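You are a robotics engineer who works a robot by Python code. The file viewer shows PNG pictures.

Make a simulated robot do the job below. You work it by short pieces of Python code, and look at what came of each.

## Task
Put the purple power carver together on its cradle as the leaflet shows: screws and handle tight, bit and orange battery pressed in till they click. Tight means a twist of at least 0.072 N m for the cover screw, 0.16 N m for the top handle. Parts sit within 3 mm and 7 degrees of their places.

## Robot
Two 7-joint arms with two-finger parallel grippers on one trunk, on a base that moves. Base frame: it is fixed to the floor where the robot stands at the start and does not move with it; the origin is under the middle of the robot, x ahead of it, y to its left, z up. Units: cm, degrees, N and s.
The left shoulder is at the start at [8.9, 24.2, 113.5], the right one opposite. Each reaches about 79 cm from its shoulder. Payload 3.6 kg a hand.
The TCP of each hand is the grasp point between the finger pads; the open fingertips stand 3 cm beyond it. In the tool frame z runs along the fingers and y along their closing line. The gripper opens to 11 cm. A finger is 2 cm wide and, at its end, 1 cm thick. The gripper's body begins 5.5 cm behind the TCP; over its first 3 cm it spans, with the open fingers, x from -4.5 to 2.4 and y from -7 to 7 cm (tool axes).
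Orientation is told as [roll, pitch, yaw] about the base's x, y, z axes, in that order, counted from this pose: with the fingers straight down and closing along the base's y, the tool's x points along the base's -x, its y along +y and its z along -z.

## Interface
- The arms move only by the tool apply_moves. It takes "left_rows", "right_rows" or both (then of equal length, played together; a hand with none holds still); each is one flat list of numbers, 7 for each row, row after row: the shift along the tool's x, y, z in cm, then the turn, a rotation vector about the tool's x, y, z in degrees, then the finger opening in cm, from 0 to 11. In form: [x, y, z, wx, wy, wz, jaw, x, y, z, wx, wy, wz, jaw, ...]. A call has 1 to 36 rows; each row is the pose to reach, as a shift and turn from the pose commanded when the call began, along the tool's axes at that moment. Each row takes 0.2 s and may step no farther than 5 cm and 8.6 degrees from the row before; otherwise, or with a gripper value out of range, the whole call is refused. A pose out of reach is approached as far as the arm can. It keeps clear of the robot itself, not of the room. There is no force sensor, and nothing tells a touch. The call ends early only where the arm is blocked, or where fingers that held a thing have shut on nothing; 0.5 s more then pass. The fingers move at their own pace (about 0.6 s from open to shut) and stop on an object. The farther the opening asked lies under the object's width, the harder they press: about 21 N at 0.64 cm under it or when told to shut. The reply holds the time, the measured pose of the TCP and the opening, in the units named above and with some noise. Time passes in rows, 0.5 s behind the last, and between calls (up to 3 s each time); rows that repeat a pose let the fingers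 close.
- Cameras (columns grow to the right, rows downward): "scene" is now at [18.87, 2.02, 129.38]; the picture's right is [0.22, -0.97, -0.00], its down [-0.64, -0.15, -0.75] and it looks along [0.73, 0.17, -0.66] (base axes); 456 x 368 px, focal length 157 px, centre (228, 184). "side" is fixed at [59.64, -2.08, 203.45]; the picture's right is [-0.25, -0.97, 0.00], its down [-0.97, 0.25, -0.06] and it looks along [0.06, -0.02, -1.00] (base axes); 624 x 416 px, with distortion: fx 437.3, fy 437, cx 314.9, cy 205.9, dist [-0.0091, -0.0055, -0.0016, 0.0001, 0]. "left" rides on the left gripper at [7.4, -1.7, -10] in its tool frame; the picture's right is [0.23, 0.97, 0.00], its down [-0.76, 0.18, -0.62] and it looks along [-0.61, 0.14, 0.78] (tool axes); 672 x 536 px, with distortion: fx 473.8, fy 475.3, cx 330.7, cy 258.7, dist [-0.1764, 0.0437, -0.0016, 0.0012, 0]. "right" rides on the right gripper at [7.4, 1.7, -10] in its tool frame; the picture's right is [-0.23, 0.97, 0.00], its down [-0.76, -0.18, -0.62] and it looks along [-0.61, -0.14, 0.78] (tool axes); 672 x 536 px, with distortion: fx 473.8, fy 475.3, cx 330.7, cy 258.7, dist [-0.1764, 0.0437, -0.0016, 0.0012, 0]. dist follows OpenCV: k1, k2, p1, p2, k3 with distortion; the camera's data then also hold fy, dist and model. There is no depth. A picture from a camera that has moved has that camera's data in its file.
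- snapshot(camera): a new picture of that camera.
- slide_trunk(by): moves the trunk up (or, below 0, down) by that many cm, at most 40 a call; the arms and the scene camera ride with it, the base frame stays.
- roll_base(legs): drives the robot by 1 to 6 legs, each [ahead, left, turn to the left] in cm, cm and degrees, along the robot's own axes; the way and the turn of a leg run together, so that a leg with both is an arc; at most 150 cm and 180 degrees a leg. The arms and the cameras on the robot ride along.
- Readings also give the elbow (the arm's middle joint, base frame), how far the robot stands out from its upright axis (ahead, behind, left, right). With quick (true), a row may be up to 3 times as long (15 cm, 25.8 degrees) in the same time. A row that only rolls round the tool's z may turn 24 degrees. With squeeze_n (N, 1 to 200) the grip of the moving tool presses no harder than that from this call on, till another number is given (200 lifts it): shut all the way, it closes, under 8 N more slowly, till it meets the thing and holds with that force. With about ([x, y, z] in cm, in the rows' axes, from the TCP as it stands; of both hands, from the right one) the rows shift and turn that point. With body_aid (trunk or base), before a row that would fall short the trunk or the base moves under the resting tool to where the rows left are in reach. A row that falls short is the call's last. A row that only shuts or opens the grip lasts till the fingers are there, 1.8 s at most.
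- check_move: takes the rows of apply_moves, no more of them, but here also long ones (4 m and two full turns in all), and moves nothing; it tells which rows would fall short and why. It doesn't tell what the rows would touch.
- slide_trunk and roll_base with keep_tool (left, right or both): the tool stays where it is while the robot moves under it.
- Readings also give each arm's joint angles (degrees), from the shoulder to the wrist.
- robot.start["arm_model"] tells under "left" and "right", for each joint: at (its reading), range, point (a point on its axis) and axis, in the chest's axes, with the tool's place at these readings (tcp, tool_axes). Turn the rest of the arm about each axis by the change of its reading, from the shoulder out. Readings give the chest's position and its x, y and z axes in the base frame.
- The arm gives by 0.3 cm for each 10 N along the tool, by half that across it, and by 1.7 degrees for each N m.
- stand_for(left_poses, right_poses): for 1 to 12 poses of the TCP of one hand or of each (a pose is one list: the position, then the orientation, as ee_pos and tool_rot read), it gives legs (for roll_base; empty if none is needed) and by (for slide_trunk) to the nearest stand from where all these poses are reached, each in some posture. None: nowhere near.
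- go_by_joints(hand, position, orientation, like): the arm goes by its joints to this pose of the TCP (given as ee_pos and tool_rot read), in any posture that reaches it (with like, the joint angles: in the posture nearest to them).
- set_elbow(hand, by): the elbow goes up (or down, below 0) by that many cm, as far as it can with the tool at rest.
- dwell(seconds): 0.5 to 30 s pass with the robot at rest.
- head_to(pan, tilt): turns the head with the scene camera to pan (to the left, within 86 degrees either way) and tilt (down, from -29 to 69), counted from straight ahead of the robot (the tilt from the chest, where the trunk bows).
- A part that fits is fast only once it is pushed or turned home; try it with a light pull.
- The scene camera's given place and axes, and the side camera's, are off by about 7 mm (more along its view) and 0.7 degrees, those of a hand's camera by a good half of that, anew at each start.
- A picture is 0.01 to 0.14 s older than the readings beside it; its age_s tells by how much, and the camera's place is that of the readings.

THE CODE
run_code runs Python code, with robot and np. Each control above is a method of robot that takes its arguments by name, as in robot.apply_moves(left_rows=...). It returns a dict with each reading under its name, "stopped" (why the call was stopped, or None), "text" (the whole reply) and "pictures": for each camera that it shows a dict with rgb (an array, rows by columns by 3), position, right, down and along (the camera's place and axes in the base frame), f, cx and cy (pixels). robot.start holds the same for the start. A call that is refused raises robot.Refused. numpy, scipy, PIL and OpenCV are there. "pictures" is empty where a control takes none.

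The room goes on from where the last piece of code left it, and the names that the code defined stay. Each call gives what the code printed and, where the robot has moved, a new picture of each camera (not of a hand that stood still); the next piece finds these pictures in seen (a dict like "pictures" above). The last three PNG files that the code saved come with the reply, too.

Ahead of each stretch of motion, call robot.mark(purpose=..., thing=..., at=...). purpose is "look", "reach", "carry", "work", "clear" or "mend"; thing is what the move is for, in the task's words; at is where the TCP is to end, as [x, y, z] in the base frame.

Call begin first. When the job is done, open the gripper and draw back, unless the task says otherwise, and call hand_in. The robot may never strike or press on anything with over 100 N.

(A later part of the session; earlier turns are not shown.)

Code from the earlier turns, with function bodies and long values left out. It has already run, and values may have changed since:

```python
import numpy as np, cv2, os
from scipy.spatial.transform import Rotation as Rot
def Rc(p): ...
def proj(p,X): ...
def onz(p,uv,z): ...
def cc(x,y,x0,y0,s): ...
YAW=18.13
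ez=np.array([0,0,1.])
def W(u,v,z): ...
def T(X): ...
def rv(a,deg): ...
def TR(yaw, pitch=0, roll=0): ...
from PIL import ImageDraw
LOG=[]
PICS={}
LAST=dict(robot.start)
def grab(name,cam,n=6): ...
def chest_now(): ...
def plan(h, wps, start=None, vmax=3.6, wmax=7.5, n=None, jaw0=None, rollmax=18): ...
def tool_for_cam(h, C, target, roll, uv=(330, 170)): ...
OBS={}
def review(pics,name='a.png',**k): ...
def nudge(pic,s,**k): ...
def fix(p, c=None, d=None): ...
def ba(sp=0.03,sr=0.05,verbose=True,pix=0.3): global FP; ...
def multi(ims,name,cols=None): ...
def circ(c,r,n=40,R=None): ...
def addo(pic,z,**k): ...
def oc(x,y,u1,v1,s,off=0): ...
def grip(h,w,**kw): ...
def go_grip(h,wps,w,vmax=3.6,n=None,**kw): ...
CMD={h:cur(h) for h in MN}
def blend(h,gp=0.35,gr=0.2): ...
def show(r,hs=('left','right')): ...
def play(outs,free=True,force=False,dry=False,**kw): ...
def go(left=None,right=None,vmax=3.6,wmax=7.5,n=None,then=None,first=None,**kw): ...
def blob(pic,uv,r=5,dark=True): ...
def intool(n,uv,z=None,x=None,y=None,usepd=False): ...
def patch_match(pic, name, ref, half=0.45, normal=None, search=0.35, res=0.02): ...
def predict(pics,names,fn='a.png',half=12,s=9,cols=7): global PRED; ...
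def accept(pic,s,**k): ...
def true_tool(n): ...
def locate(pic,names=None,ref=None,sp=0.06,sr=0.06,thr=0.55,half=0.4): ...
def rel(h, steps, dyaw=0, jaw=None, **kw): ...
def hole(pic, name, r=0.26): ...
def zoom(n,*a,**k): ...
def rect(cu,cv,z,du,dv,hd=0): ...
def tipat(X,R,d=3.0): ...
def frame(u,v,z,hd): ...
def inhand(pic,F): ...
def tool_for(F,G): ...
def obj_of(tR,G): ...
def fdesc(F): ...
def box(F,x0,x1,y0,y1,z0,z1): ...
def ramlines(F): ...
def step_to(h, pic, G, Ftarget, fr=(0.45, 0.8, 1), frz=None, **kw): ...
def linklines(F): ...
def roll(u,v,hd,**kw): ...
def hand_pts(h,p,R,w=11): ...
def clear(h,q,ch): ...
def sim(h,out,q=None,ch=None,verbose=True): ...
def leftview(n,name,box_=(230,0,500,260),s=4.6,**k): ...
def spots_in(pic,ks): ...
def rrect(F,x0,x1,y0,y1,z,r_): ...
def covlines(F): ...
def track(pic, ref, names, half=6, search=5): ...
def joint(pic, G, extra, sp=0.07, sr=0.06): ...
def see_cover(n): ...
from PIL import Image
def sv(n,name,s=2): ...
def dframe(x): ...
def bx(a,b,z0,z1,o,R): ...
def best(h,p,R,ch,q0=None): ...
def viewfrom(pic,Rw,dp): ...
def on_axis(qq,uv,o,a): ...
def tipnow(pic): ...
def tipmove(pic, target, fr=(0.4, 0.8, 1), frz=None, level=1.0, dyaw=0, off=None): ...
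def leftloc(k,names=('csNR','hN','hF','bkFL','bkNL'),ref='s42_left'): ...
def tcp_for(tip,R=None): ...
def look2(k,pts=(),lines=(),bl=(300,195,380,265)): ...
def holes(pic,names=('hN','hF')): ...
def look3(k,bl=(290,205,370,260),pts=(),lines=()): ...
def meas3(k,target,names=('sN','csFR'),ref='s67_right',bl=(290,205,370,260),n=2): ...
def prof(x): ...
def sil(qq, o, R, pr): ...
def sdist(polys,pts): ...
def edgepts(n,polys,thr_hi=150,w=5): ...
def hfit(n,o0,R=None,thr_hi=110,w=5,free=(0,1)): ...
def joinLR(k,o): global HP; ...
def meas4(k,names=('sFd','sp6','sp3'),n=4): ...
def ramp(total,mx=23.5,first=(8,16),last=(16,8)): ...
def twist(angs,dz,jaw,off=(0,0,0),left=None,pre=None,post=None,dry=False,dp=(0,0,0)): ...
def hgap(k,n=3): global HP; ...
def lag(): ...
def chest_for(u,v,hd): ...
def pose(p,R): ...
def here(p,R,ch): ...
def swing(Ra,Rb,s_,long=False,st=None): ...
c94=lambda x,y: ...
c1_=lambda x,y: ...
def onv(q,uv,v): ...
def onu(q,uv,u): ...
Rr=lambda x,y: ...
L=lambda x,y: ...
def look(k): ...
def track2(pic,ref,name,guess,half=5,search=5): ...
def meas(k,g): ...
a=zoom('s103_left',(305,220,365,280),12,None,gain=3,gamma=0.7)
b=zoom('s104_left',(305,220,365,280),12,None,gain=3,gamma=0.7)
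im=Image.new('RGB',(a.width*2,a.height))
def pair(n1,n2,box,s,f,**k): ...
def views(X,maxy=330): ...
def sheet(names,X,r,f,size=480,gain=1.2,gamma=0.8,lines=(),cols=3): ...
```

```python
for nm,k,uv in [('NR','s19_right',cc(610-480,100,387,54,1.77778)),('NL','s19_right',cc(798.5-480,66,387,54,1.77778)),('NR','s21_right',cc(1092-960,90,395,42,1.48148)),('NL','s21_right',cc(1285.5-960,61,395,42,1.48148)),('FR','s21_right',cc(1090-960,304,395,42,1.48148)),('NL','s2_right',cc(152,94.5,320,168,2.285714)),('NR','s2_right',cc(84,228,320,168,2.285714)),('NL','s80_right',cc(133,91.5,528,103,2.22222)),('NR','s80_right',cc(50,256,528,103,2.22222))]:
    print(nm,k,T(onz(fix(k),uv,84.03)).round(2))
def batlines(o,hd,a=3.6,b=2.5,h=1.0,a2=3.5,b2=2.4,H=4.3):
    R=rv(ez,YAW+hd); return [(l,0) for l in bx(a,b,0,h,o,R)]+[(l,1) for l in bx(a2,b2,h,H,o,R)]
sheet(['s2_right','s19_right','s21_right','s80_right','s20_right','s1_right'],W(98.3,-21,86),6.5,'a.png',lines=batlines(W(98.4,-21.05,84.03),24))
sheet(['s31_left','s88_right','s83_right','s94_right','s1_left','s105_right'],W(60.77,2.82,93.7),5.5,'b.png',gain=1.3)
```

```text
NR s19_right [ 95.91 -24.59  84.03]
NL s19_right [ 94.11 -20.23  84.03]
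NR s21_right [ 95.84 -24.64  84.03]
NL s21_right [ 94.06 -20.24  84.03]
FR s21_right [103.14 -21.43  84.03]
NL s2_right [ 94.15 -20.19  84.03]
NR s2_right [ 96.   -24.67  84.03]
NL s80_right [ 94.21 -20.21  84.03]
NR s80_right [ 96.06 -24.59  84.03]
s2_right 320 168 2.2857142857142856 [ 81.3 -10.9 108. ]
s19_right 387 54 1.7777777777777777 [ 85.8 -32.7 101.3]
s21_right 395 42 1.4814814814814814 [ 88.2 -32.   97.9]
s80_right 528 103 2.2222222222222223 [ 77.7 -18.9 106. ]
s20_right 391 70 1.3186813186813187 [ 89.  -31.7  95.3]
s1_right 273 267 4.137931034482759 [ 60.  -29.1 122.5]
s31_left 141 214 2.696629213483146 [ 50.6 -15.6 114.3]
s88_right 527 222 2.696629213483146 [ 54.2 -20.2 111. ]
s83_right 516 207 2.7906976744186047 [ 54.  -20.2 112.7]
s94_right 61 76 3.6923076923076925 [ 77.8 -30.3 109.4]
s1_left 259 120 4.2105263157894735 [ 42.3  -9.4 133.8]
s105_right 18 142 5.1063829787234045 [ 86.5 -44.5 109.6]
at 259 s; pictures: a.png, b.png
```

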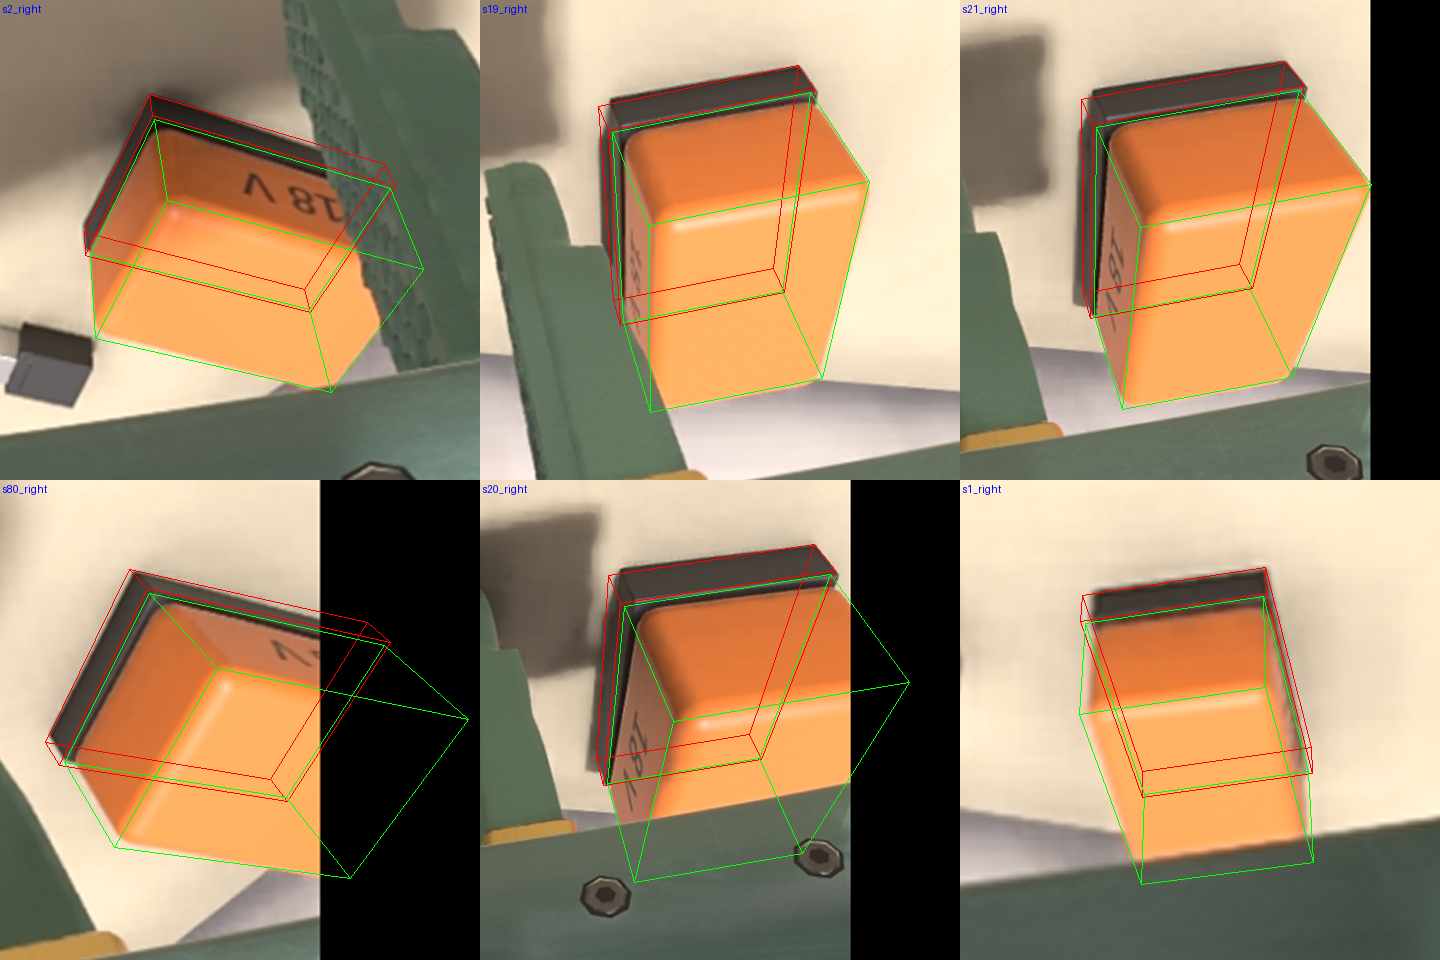

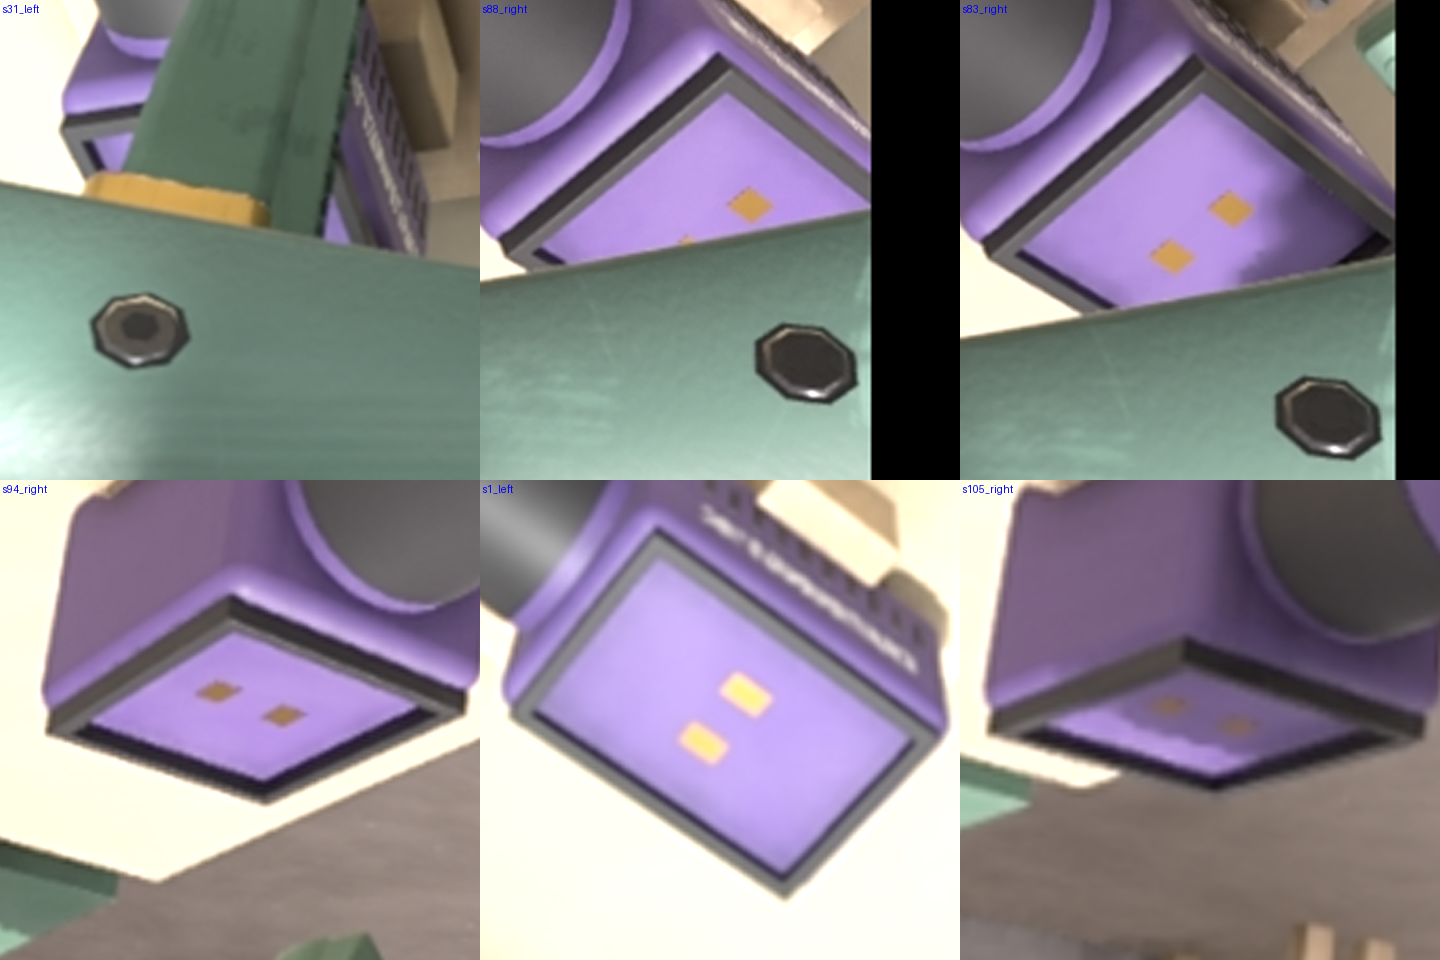

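```python
BAT=W(98.3,-21.08,84.03); BAYF=W(60.75,2.82,93.47)
def gp(o,R): return o+3.0*ez-R@[0,0,1.7]
seenb=[]
for l in LOG:
    b=l['robot x, y, heading']; k=tuple(np.r_[T([b[0],b[1],0])[:2],b[2]-YAW,T(l['chest position'])[2]].round(0))
    if not seenb or np.abs(np.array(k)-seenb[-1]).max()>2: seenb.append(k)
print([tuple(map(float,k)) for k in seenb])
q0=np.array(LAST['right_joint angles']); print(q0.round())
for st in [(27,-32.6,7.9),(27.5,-29.5,25),(27.5,-26,25),(27.5,-22,20),(27.5,-22,25),(27.5,-15,8),(27.5,-10,8),(27.5,-15,15)]:
    ch=chest_for(*st); print(st)
    for y1,y2,pt in [(202.3,269.7,-20),(202.3,269.7,-28),(22.3,89.7,20)]:
        qa=q0.copy()
        if y1<100: qa[6]=150
        R1=TR(y1,pt);R2=TR(y2,pt); a=best('right',gp(BAT,R1),R1,ch,qa); b=best('right',gp(BAYF,R2),R2,ch,a[0]); print('   ',y1,pt,*a,'|',*b)
```

```text
[(26.0, -32.0, 25.0, 114.0), (15.0, -11.0, 1.0, 114.0), (15.0, -11.0, 1.0, 126.0), (21.0, -11.0, 0.0, 126.0), (27.0, -33.0, 8.0, 126.0)]
[  86.   29.  -81.   71. -102.  122.   27.]
(27, -32.6, 7.9)
    202.3 -20 [  75.  -18. -109.    4.  -95.   57.   -4.] 7.82 [ 62. -43. 116.] 2 | [  78.  -21.  -89.   48. -130.   80.  -24.] 13.35 [ 60. -39. 117.] 2
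    202.3 -28 [  77.  -12. -117.   19.  -95.   46.   13.] 6.2 [ 60. -40. 114.] 11 | [  77.  -21.  -91.   55. -127.   69.  -18.] 7.41 [ 60. -39. 117.] 2
    22.3 20 [  75.  -12.  -96.   19. -119.   60.  170.] 9.63 [ 60. -40. 115.] 2 | [  79.  -21.  -90.   48. -129.   79.  156.] 13.32 [ 60. -39. 118.] 2
(27.5, -29.5, 25)
    202.3 -20 [  78.   16.  -96.   38. -119.   62.   14.] 0.0 [ 72. -42. 116.] 36 | [  91.   -5. -103.   80. -119.   68.    6.] 0.0 [ 68. -31. 123.] 18
    202.3 -28 [  78.   22.  -99.   51. -129.   54.   32.] 0.0 [ 72. -45. 116.] 35 | [  91.   -1. -105.   87. -124.   58.   16.] 0.0 [ 69. -33. 122.] 22
    22.3 20 [  64.   11.  -46.   38. -162.   78.  170.] 3.16 [ 69. -41. 111.] 2 | [  71.   -4.  -79.   80. -150.   93.  168.] 0.0 [ 66. -33. 113.] 4
(27.5, -26, 25)
    202.3 -20 [  78.   23.  -96.   48. -122.   62.   17.] 0.0 [ 72. -43. 117.] 42 | [  92.    1. -104.   90. -122.   68.   11.] 0.0 [ 70. -31. 123.] 24
    202.3 -28 [  77.   28.  -98.   59. -131.   54.   33.] 0.0 [ 73. -46. 116.] 33 | [  91.    5. -105.   96. -128.   60.   19.] 0.0 [ 71. -33. 123.] 28
    22.3 20 [  60.   18.  -45.   48. -162.   82.  170.] 3.04 [ 69. -42. 110.] 2 | [  69.    2.  -78.   90. -153.   98.  169.] 0.0 [ 67. -32. 112.] 3
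(27.5, -22, 20)
    202.3 -20 [  78.   20.  -95.   44. -120.   61.   11.] 0.0 [ 71. -41. 116.] 42 | [  92.    2. -104.   95. -123.   68.   10.] 0.0 [ 69. -31. 123.] 25
    202.3 -28 [  77.   26.  -97.   56. -129.   53.   26.] 0.0 [ 71. -44. 116.] 35 | [  90.    7. -105.  101. -129.   60.   17.] 0.0 [ 70. -33. 122.] 30
    22.3 20 [  61.   15.  -46.   44. -162.   80.  170.] 1.4 [ 68. -40. 110.] 2 | [  68.    3.  -79.   95. -153.   99.  167.] 0.0 [ 67. -32. 112.] 5
(27.5, -22, 25)
    202.3 -20 [  77.   31.  -95.   56. -123.   61.   18.] 0.0 [ 73. -43. 117.] 41 | [  92.    8. -105.  100. -126.   69.   14.] 0.0 [ 71. -30. 123.] 31
    202.3 -28 [  76.   35.  -96.   65. -133.   54.   32.] 0.0 [ 72. -45. 116.] 31 | [  90.   12. -105.  106. -133.   62.   22.] 0.0 [ 72. -32. 122.] 31
    22.3 20 [  56.   24.  -43.   56. -162.   84.  170.] 2.5 [ 69. -41. 109.] 2 | [  66.    8.  -76.  100. -156.  101.  169.] 0.0 [ 68. -32. 111.] 3
(27.5, -15, 8)
    202.3 -20 [  77.   -2.  -90.    9. -109.   60.  -19.] 0.33 [ 65. -31. 116.] 7 | [  59.   -0.  -73.  100. -162.  109.  -29.] 0.01 [ 61. -32. 108.] 2
    202.3 -28 [  76.   12.  -93.   38. -119.   51.    5.] 0.0 [ 66. -38. 115.] 35 | [  89.    6. -104.  104. -127.   60.    8.] 0.0 [ 67. -34. 122.] 29
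    22.3 20 [  76.   -2.  -85.    9. -114.   60.  161.] 0.33 [ 65. -31. 116.] 7 | [  59.   -0.  -73.  100. -162.  109.  151.] 0.01 [ 61. -32. 108.] 2
(27.5, -10, 8)
    202.3 -20 [  77.   11.  -90.   28. -112.   61.  -13.] 0.0 [ 66. -33. 116.] 26 | [  91.   10. -104.  110. -126.   69.    3.] 0.0 [ 67. -32. 123.] 33
    202.3 -28 [  75.   21.  -91.   45. -119.   51.    3.] 0.0 [ 65. -38. 115.] 43 | [  88.   15. -103.  114. -131.   62.    7.] 0.0 [ 67. -34. 121.] 30
    22.3 20 [  75.   11.  -81.   28. -122.   63.  165.] 0.0 [ 66. -33. 115.] 7 | [  69.   11.  -83.  110. -147.   96.  164.] 0.0 [ 64. -33. 112.] 8
(27.5, -15, 15)
    202.3 -20 [  77.   22.  -93.   44. -118.   61.    3.] 0.0 [ 69. -38. 116.] 42 | [  92.    9. -104.  106. -126.   69.    9.] 0.0 [ 69. -31. 123.] 32
    202.3 -28 [  76.   28.  -94.   56. -126.   52.   17.] 0.0 [ 68. -42. 116.] 38 | [  89.   13. -104.  111. -133.   62.   14.] 0.0 [ 70. -34. 121.] 31
    22.3 20 [  63.   18.  -52.   44. -155.   77.  170.] 0.01 [ 67. -37. 111.] 2 | [  66.    9.  -79.  106. -153.  101.  165.] 0.0 [ 66. -32. 111.] 7
at 259 s; pictures: none, as the robot has not moved
```

```python
ST=(27.3,-26.5,25); ch=chest_for(*ST); c0=chest_now()
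ql0=np.array(LAST['left_joint angles'])
Rbay=TR(269.7,-20); rp=hand_pts('right',gp(BAYF,Rbay),Rbay,6)
res=[]
for az in (90,105,120,135,150):
  for D in (24,28):
    for z in (104,109,114):
      for ro in (-150,-120,-90,-60,60,90,120,150,180):
        C=W(60.75+D*np.cos(np.radians(az)),2.82+D*np.sin(np.radians(az)),z)
        p,R=tool_for_cam('left',C,BAYF+ez,ro,(340,200)); hp=hand_pts('left',p,R,9)
        if hp[:,2].min()<92 or hp[:,0].max()>72: continue
        dmin=np.linalg.norm(hp[:,None]-rp[None],axis=2).min()
        if dmin<7: continue
        qq,e,el,mg=best('left',p,R,ch,ql0)
        if e>0.1 or mg<12 or el[2]<105: continue
        res.append((round(float(np.linalg.norm(qq-ql0))),az,D,z,ro,qq.tolist(),mg,el.tolist(),round(dmin,1),T(p).round(1).tolist(),T(R[:,2]).round(2).tolist(),round(np.degrees(Rot.from_matrix(here(p,R,ch)[1]@CMD['left'][1].T).magnitude()))))
for r_ in sorted(res,key=lambda a:a[0])[:14]: print(r_)
print()
for r_ in sorted(res,key=lambda a:a[-1])[:8]: print(r_)
```

```text
(100, 90, 28, 114, -60, [57.0, 64.0, -48.0, 96.0, -93.0, 83.0, 2.0], 48, [23.0, 28.0, 118.0], np.float64(7.3), [59.6, 20.4, 107.2], [0.45, -0.54, -0.71], 110)
(104, 90, 28, 109, -60, [50.0, 62.0, -47.0, 92.0, -87.0, 80.0, -3.0], 52, [23.0, 27.0, 115.0], np.float64(8.1), [59.6, 19.6, 103.6], [0.45, -0.63, -0.64], 113)
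(107, 90, 28, 104, -60, [45.0, 59.0, -46.0, 85.0, -80.0, 81.0, -10.0], 59, [23.0, 26.0, 113.0], np.float64(9.1), [59.6, 18.9, 100.3], [0.45, -0.72, -0.53], 118)
(109, 90, 24, 104, -60, [41.0, 58.0, -43.0, 94.0, -86.0, 74.0, -0.0], 50, [22.0, 26.0, 112.0], np.float64(7.0), [59.6, 15.1, 99.7], [0.45, -0.69, -0.57], 116)
(110, 90, 28, 114, -90, [51.0, 65.0, -46.0, 89.0, -74.0, 77.0, -39.0], 55, [21.0, 27.0, 116.0], np.float64(7.9), [59.6, 20.7, 106.6], [0.52, -0.69, -0.5], 94)
(115, 90, 28, 109, -90, [45.0, 61.0, -45.0, 85.0, -68.0, 78.0, -44.0], 59, [22.0, 26.0, 114.0], np.float64(8.4), [59.6, 19.8, 103.0], [0.52, -0.75, -0.41], 99)
(119, 90, 28, 104, -90, [40.0, 56.0, -45.0, 77.0, -63.0, 81.0, -51.0], 67, [23.0, 25.0, 111.0], np.float64(9.6), [59.6, 19.1, 99.7], [0.52, -0.8, -0.29], 106)
(120, 90, 24, 104, -90, [36.0, 57.0, -42.0, 87.0, -66.0, 72.0, -44.0], 57, [22.0, 25.0, 110.0], np.float64(7.0), [59.6, 15.3, 99.1], [0.52, -0.79, -0.33], 104)
(123, 90, 28, 114, -120, [53.0, 59.0, -51.0, 75.0, -63.0, 91.0, -84.0], 69, [24.0, 27.0, 115.0], np.float64(9.4), [59.8, 21.0, 106.2], [0.46, -0.84, -0.28], 85)
(127, 90, 24, 109, -120, [44.0, 56.0, -48.0, 80.0, -60.0, 83.0, -83.0], 64, [24.0, 25.0, 112.0], np.float64(7.4), [59.8, 16.6, 101.8], [0.46, -0.86, -0.23], 88)
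(130, 90, 28, 109, -120, [48.0, 55.0, -50.0, 69.0, -59.0, 94.0, -90.0], 67, [25.0, 25.0, 112.0], np.float64(9.9), [59.8, 20.1, 102.5], [0.46, -0.87, -0.17], 91)
(131, 105, 28, 114, -60, [40.0, 77.0, -38.0, 114.0, -93.0, 64.0, 26.0], 30, [15.0, 27.0, 120.0], np.float64(8.2), [55.1, 19.5, 107.2], [0.57, -0.41, -0.71], 123)
(137, 105, 28, 109, -60, [31.0, 75.0, -35.0, 110.0, -84.0, 58.0, 20.0], 34, [15.0, 27.0, 118.0], np.float64(8.8), [55.3, 18.7, 103.6], [0.59, -0.49, -0.64], 126)
(138, 90, 24, 114, -150, [58.0, 51.0, -58.0, 66.0, -65.0, 106.0, -122.0], 50, [28.0, 26.0, 114.0], np.float64(9.5), [60.4, 17.9, 105.2], [0.27, -0.94, -0.19], 79)

(138, 90, 24, 114, -150, [58.0, 51.0, -58.0, 66.0, -65.0, 106.0, -122.0], 50, [28.0, 26.0, 114.0], np.float64(9.5), [60.4, 17.9, 105.2], [0.27, -0.94, -0.19], 79)
(150, 105, 24, 114, -150, [39.0, 66.0, -46.0, 90.0, -50.0, 77.0, -108.0], 54, [19.0, 27.0, 114.0], np.float64(9.2), [56.5, 17.3, 105.2], [0.51, -0.84, -0.19], 82)
(174, 120, 24, 114, 180, [33.0, 71.0, -46.0, 95.0, -42.0, 75.0, -137.0], 35, [17.0, 27.0, 116.0], np.float64(8.6), [53.4, 16.0, 105.2], [0.51, -0.85, -0.13], 82)
(145, 90, 28, 114, -150, [62.0, 48.0, -61.0, 53.0, -68.0, 119.0, -131.0], 41, [31.0, 25.0, 114.0], np.float64(11.7), [60.4, 21.2, 105.9], [0.27, -0.95, -0.12], 83)
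(159, 105, 24, 114, 180, [51.0, 56.0, -53.0, 73.0, -62.0, 106.0, -146.0], 26, [25.0, 26.0, 113.0], np.float64(8.7), [57.1, 17.4, 105.2], [0.27, -0.95, -0.13], 83)
(123, 90, 28, 114, -120, [53.0, 59.0, -51.0, 75.0, -63.0, 91.0, -84.0], 69, [24.0, 27.0, 115.0], np.float64(9.4), [59.8, 21.0, 106.2], [0.46, -0.84, -0.28], 85)
(153, 105, 28, 114, -150, [41.0, 66.0, -47.0, 82.0, -48.0, 87.0, -114.0], 58, [19.0, 27.0, 115.0], np.float64(12.5), [55.6, 20.5, 105.9], [0.51, -0.85, -0.12], 86)
(145, 90, 24, 109, -150, [53.0, 46.0, -57.0, 59.0, -64.0, 111.0, -129.0], 43, [30.0, 24.0, 111.0], np.float64(10.0), [60.4, 16.7, 101.5], [0.27, -0.96, -0.06], 87)
at 259 s; pictures: none, as the robot has not moved
```

```python
p0,R_=CMD['left']; p1=p0+W(0,0.42,0); p2=W(59.5,-31.4,110.5)
robot.mark(purpose='clear',thing='bit',at=list(map(float,p2)))
o=[(p0+W(0,0.25,0),R_,0),(p1,R_,0),(p1,R_,5)]+plan('left',[(p1+4*ez,R_,5),(p2,R_,7)],start=(p1,R_),vmax=3.4,jaw0=5)[1]
play({'left':o})
grab('s106_right','right',12); grab('s106_left','left',6)
n='s106_right'; track(n,'s98_right',['csNR','sFd','sNd','goldF','h1','h2','hFB'],search=7); locate(n)
uv,c=track2(n,'s102_right','btN',np.array((0,-2.)),search=9); print('blade tip',T(onu(fix(n),uv,59.95)).round(2),round(c,2),'head FB',T(onu(fix(n),OBS[(n,'hFB')],61.58)).round(2))
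zoom(n,(280,45,460,135),8,None,gain=1.0,gamma=0.6).rotate(180).save('b.png')
```

```text
t 261.8 stopped: None chest [ 30.3 -32.5 125.7]
  left w 6.82 q [  96.    8.  -83.  112. -127.  118.  -34.] elb [ 60.  -2. 126.]
   {"left joints allow a turn about the tool's z of": [140.0, -230.0]}
  meas left [ 59.4  -31.35 110.53] [-0.29  0.06 89.49] meas-cmd [-0.1   0.05  0.03] [-0.06 -0.29 -0.21]
  located s106_right [ 75.81  -38.651 106.923] [-11.03 -39.11 167.57] res {'csNR': 0.7, 'sFd': 0.5, 'sNd': 0.4, 'goldF': 0.5, 'h1': 0.3, 'h2': 0.1}
blade tip [ 59.95 -36.75  92.39] 1.0 head FB [ 61.58 -29.87  91.74]
at 262 s; pictures: scene, left, side, b.png
```

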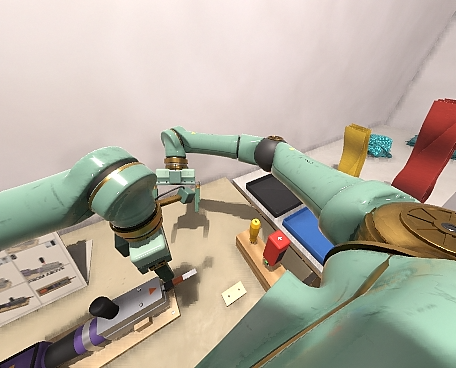

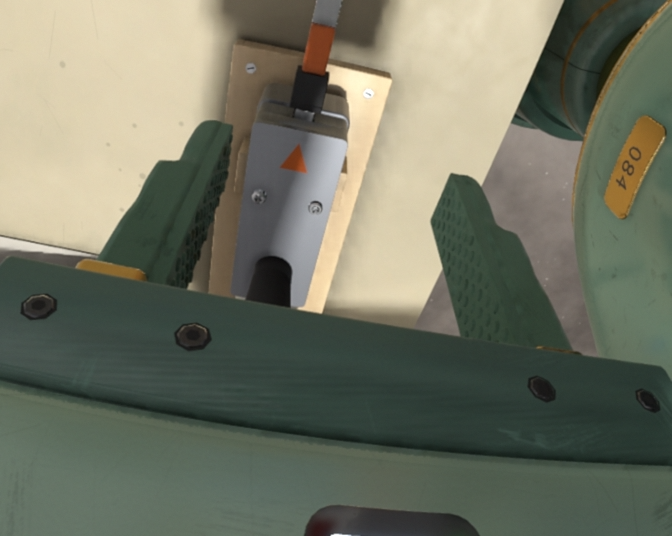

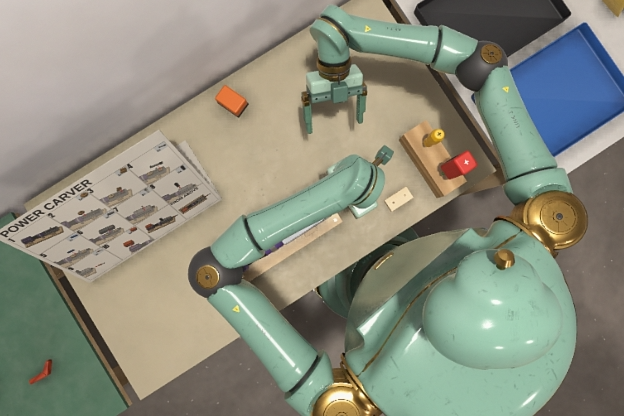

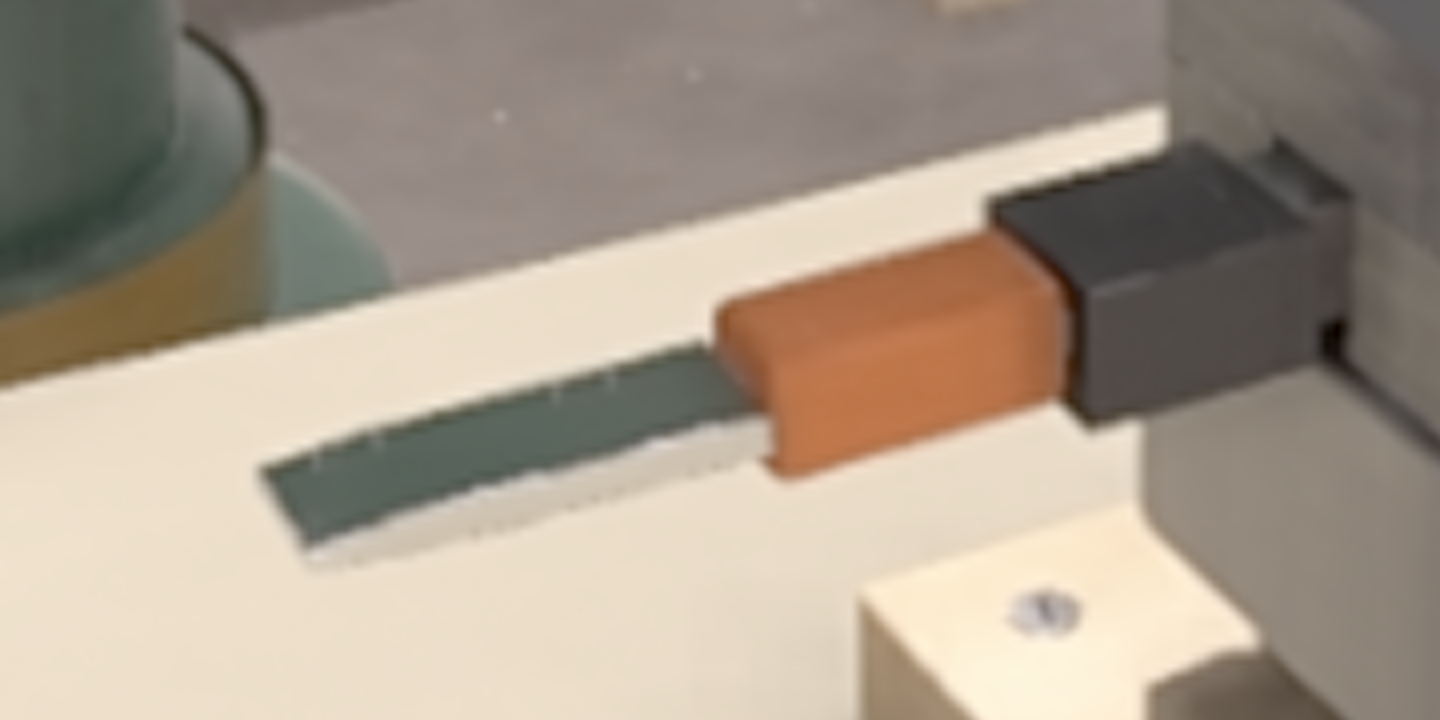

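```python
Rp=TR(202.3,-20); pg=gp(BAT,Rp)
robot.mark(purpose='reach',thing='orange battery',at=list(map(float,pg)))
r=roll(27.0,-26.0,25)
print(r['text'][:300])
```

```text
t 263.3 stopped: None chest [ 30.  -25.1 125.7]
  left w 6.82 q [  96.    8.  -83.  112. -127.  118.  -34.] elb [ 49.  12. 126.]
  right w 10.83 q [  86.   29.  -81.   71. -102.  122.   27.] elb [ 73. -45. 121.]
 base [ 26.7 -26.5   0. ] 24.970000000000002
  meas left [ 57.6  -15.53 110.62] [ -0.2    0.06 106.62] meas-cmd [-0.01 -0.08  0.06] [-0.09 -0.15 -0.1 ]
  meas right [ 75.24 -17.57 106.92] [ -10.89  -39.   -175.43] meas-cmd [-0.14 -0.02  0.05] [-0.06 -0.1  -0.03]
t: 263.3
left_ee_pos: [59.75, 3.2, 110.53]
left_tool_rot: [-0.2, 0.0, 124.7]
left_width: 6.82
left_joint angles: [96.0, 7.6, -83.2, 111.8, -127.0, 118.4, -34.2]
left_elbow: [43.22, 26.98, 126.24]
right_ee_pos: [76.91, 6.68, 107.06]
right_tool_rot: [-10.9, -39.0, -157.4]
right_width: 10.83
right_join
at 263 s; pictures: scene, right, left, side
```

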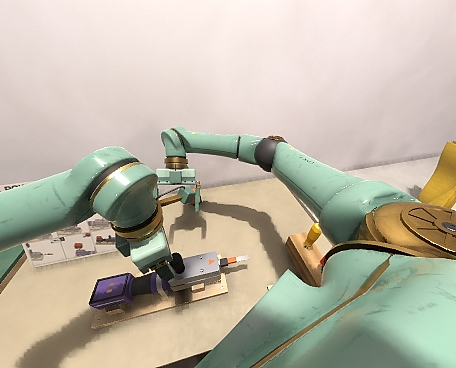

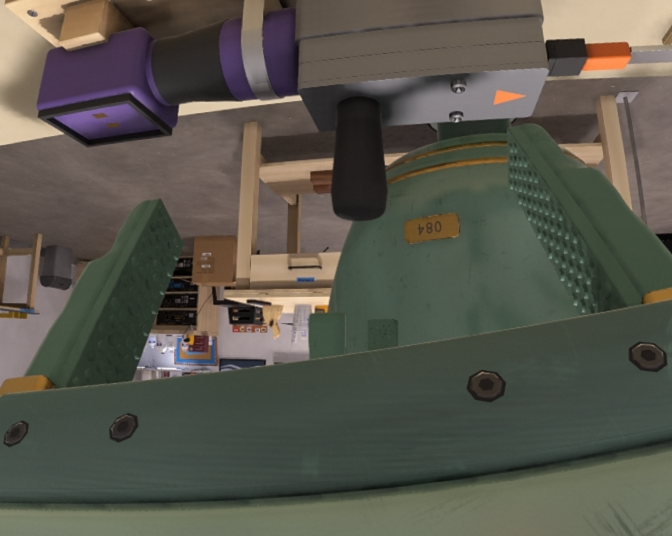

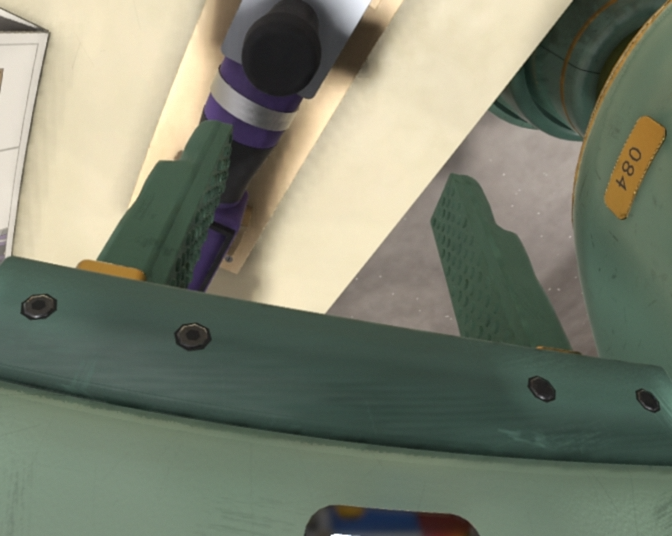

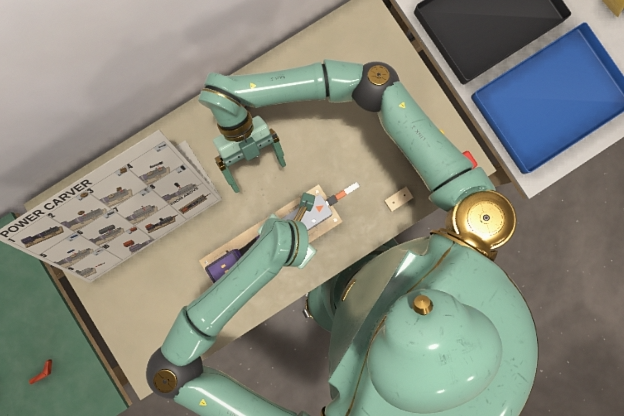

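```python
grab('s107_right','right',10); grab('s107_left','left',6)
c0=chest_now()
az=95;D=29;C=W(60.75+D*np.cos(np.radians(az)),2.82+D*np.sin(np.radians(az)),106.5)
pl_,Rl_=tool_for_cam('left',C,BAYF+ez,-75,(335,170))
print(T(pl_).round(1),hand_pts('left',pl_,Rl_,10.8).round(0).tolist())
Rp=TR(202.3,-22); pg=gp(BAT,Rp); pre=pg-Rp[:,2]*5.5
print(T(pg).round(2),T(pre).round(2),hand_pts('right',pg,Rp,7).max(0),hand_pts('right',pg,Rp,7).min(0))
Rm=swing(CMD['left'][1],Rl_,0.55)
wl=[(W(55,8,109),Rm,9),(pl_,Rl_,11)]; wr=[(pre,Rp,7.5)]
go(left=wl,right=wr,dry=True)
o=plan('right',wr,start=CMD['right'])[1]; print([hand_pts('right',a,b,c).max(0).round(0)[:2].tolist() for a,b,c in o])
o=plan('left',wl,start=CMD['left'])[1]; print([(round(hand_pts('left',a,b,c)[:,2].min()),round(hand_pts('left',a,b,c)[:,0].max())) for a,b,c in o])
go(right=wr+[(pg,Rp,7.5)],dry=True)
```

```text
[ 57.3  20.  102.1] [[50.0, 25.0, 97.0], [48.0, 29.0, 99.0], [51.0, 22.0, 104.0], [48.0, 25.0, 106.0], [51.0, 18.0, 110.0], [49.0, 21.0, 112.0], [56.0, 29.0, 99.0], [53.0, 32.0, 101.0], [57.0, 25.0, 105.0], [54.0, 28.0, 107.0], [57.0, 22.0, 112.0], [55.0, 25.0, 114.0], [57.0, 20.0, 95.0], [59.0, 14.0, 106.0], [59.0, 21.0, 95.0], [60.0, 15.0, 106.0], [60.0, 33.0, 106.0], [59.0, 31.0, 106.0]]
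[ 97.71 -21.32  88.61] [ 95.8  -22.1   93.71] [103.229 -14.32  101.437] [ 87.539 -31.265  85.45 ]
17 rows; every row is in reach
  sim left [ 37.  62. -37.  89. -74.  78. -23.] err 0.0 elbow [ 20.  26. 113.] min elbow z 113 clear {'red': 40.9, 'yellow': 43.0}
  sim right [  78.   32.  -87.   65. -136.   73.   22.] err 0.01 elbow [ 72. -47. 117.] min elbow z 117 clear {'red': 11.0, 'yellow': 12.1}
[[90.0, -11.0], [91.0, -11.0], [93.0, -12.0], [95.0, -12.0], [96.0, -12.0], [97.0, -13.0], [99.0, -13.0], [100.0, -14.0], [100.0, -14.0], [101.0, -15.0], [101.0, -15.0]]
[(108, 65), (107, 65), (107, 64), (107, 63), (106, 62), (106, 62), (106, 61), (105, 61), (104, 61), (104, 61), (103, 61), (101, 61), (100, 61), (98, 61), (97, 60), (95, 60), (95, 60)]
12 rows; every row is in reach
  sim right [  74.   24.  -85.   48. -132.   65.   16.] err 0.01 elbow [ 71. -43. 115.] min elbow z 115 clear {'red': 10.9, 'yellow': 12.1}
at 263 s; pictures: scene, side
```

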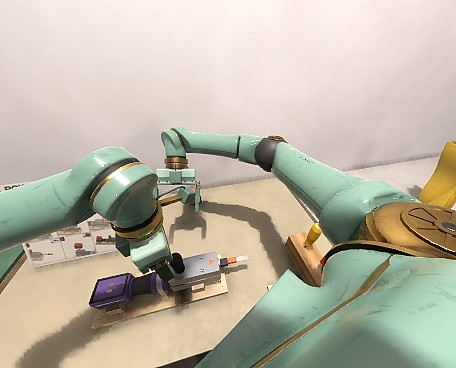

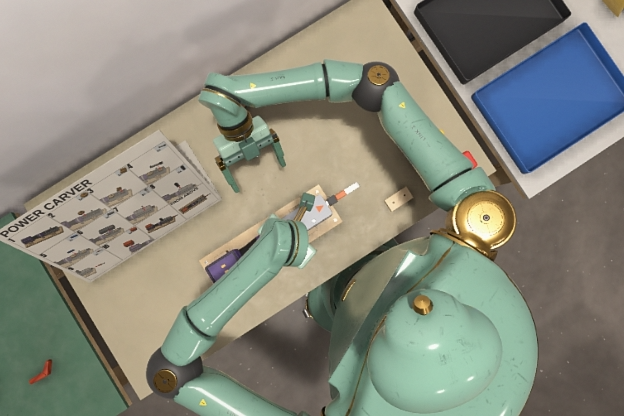

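```python
Rp=TR(202.3,-20); pg=gp(BAT,Rp); pre=pg-Rp[:,2]*5.0
robot.mark(purpose='reach',thing='orange battery',at=list(map(float,pg)))
go(left=wl,right=[(pre,Rp,7.5)])
grab('s108_right','right',10); grab('s108_left','left',10)
BL=batlines(BAT,22.3,3.53,2.375,1.0,3.45,2.3,4.4)
zoom('s108_right',(100,0,600,360),2.6,'a.png',lines=BL)
Rbay_=rv(ez,YAW+89.7)
def baylines(o=BAYF,a=3.62,b=2.47,t=0.4,h=0.45): return [(l,2) for l in bx(a,b,0,h,o,Rbay_)]+[(l,1) for l in bx(a+t,b+t,0,h,o,Rbay_)]
zoom('s108_left',(240,80,440,260),6,'b.png',lines=baylines())
```

```text
t 267.8 stopped: None chest [ 30.  -24.9 125.8]
  left w 10.94 q [ 38.  62. -38.  88. -74.  78. -24.] elb [ 20.  26. 113.]
  right w 7.43 q [  79.   30.  -88.   61. -133.   73.   19.] elb [ 73. -46. 118.]
   {"left joints allow a turn about the tool's z of": [150.0, -200.0], "right joints allow a turn about the tool's z of": [170.0, -200.0]}
  meas left [ 57.53  20.24 102.15] [  62.44   10.38 -150.15] meas-cmd [0.21 0.25 0.05] [ 0.05 -0.26 -0.41]
  meas right [ 96.07 -21.75  93.32] [   0.04   20.   -157.74] meas-cmd [-0.11  0.2  -0.01] [-0.04 -0.01 -0.06]
at 268 s; pictures: scene, right, left, side, a.png, b.png
```

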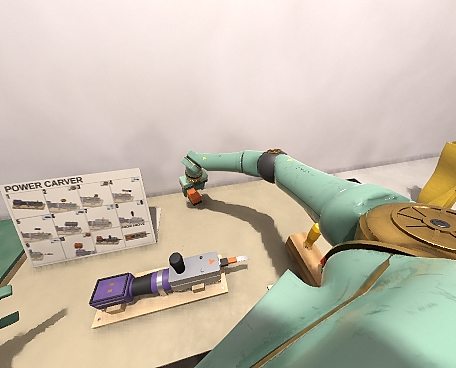

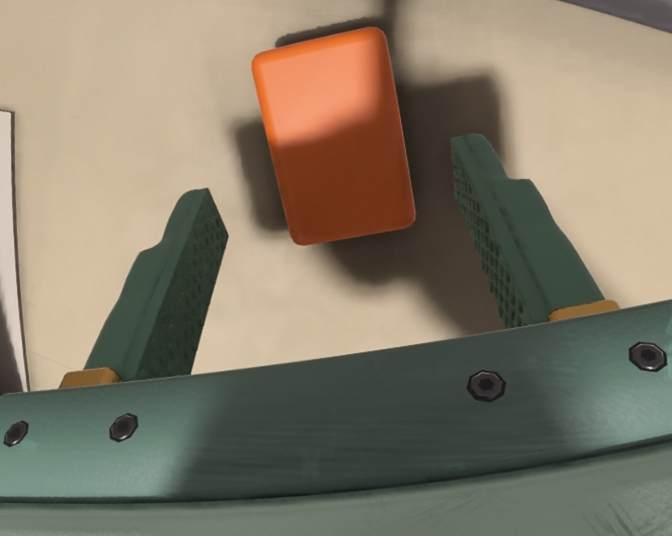

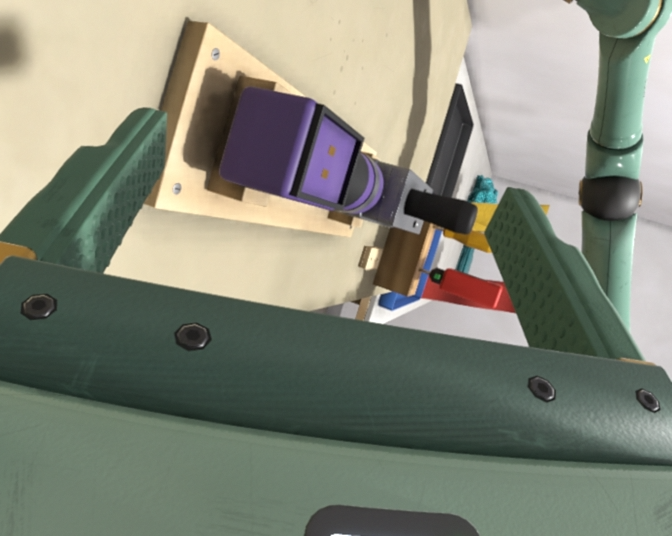

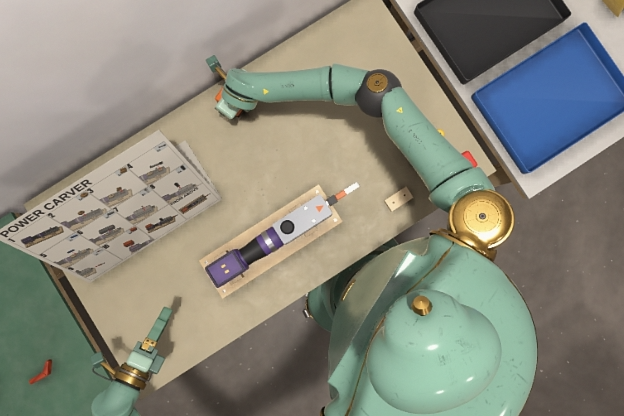

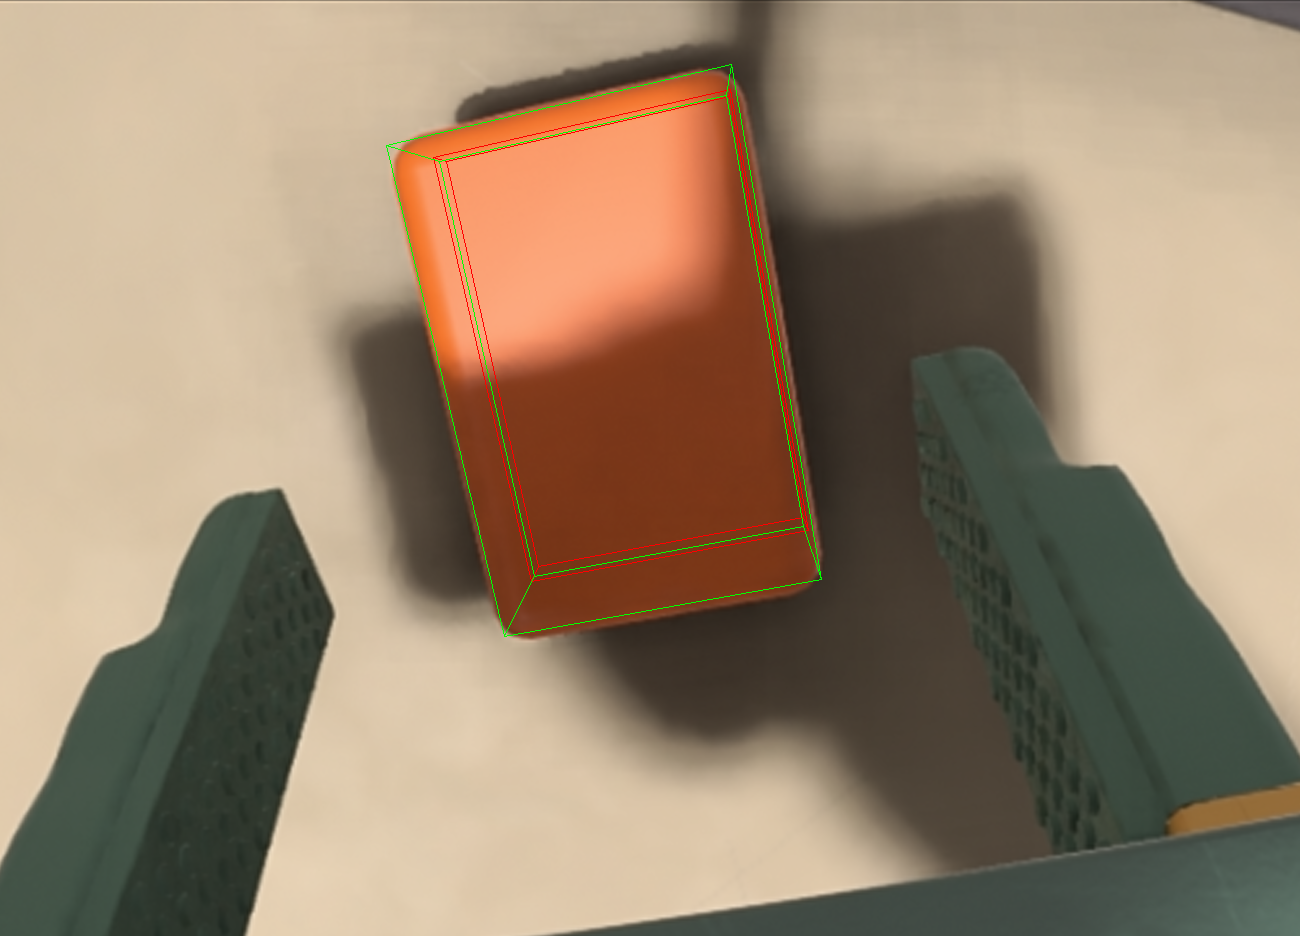

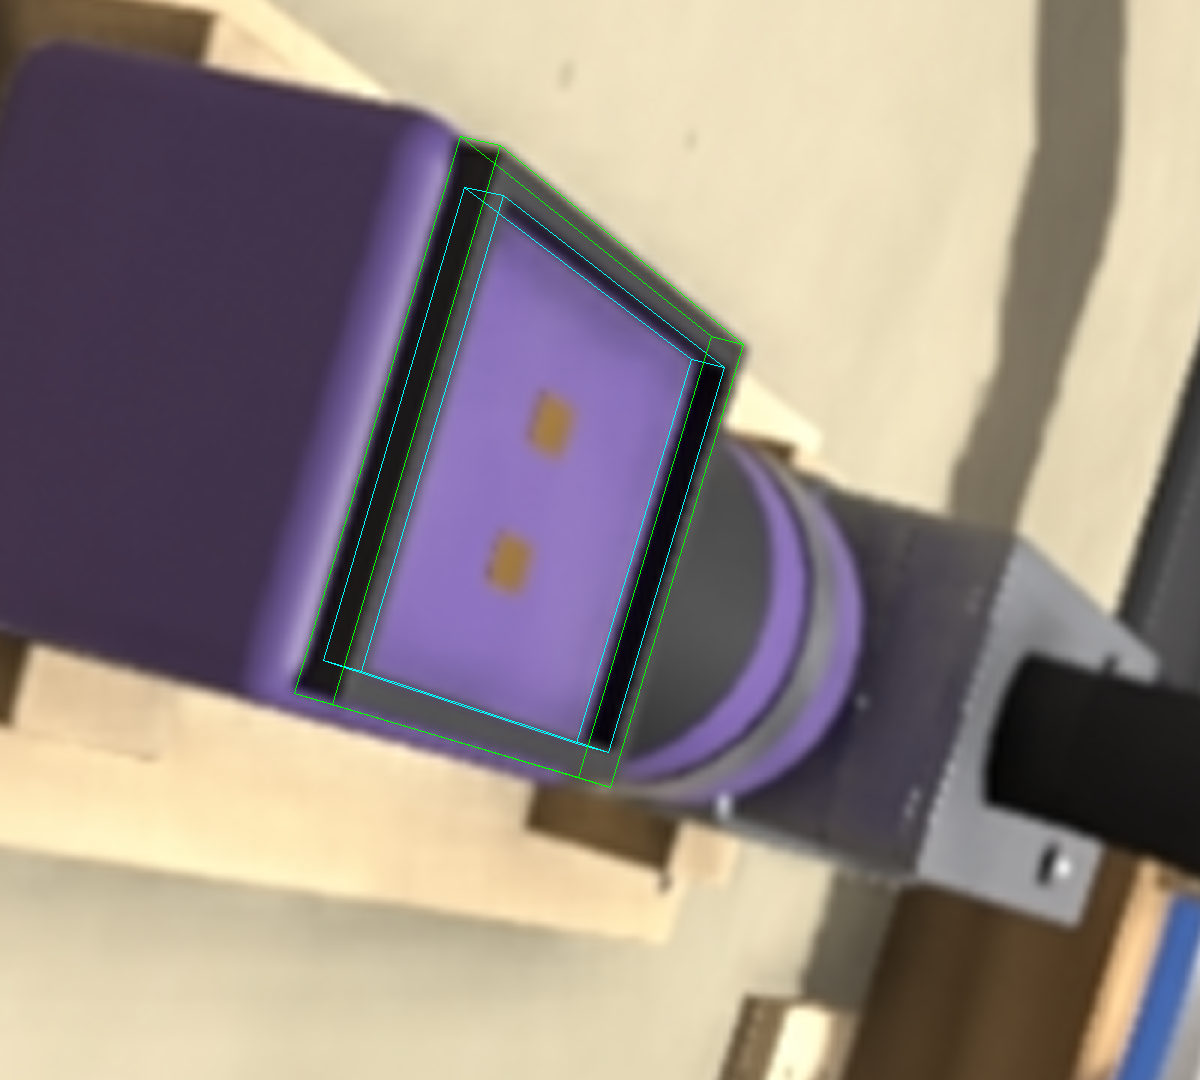

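```python
print('edge',T(onz(fix('s108_right'),(565,1),84.03)).round(1),T(onz(fix('s108_right'),(670,34),84.03)).round(1))
BAT=BAT+W(-0.03,-0.07,0); pg=gp(BAT,Rp)
go(right=[(pg,Rp,6.2)],vmax=2.2,then={'right':0},free=False)
grab('s109_right','right',10)
zoom('s109_right',(100,0,600,360),2.6,'a.png',lines=batlines(BAT,22.3,3.53,2.375,1.0,3.53,2.375,4.1),gain=1.4)
```

```text
edge [105.6 -29.2  84. ] [105.5 -34.2  84. ]
t 269.9 stopped: None chest [ 30.  -24.9 125.8]
  right w 4.83 q [  74.   22.  -86.   45. -130.   66.   12.] elb [ 71. -42. 115.]
   {"right joints allow a turn about the tool's z of": [170.0, -190.0]}
  meas right [ 97.69 -21.28  88.62] [   0.01   19.85 -157.77] meas-cmd [-0.04  0.09 -0.01] [-0.06  0.14 -0.07]
at 270 s; pictures: scene, right, side, a.png
```

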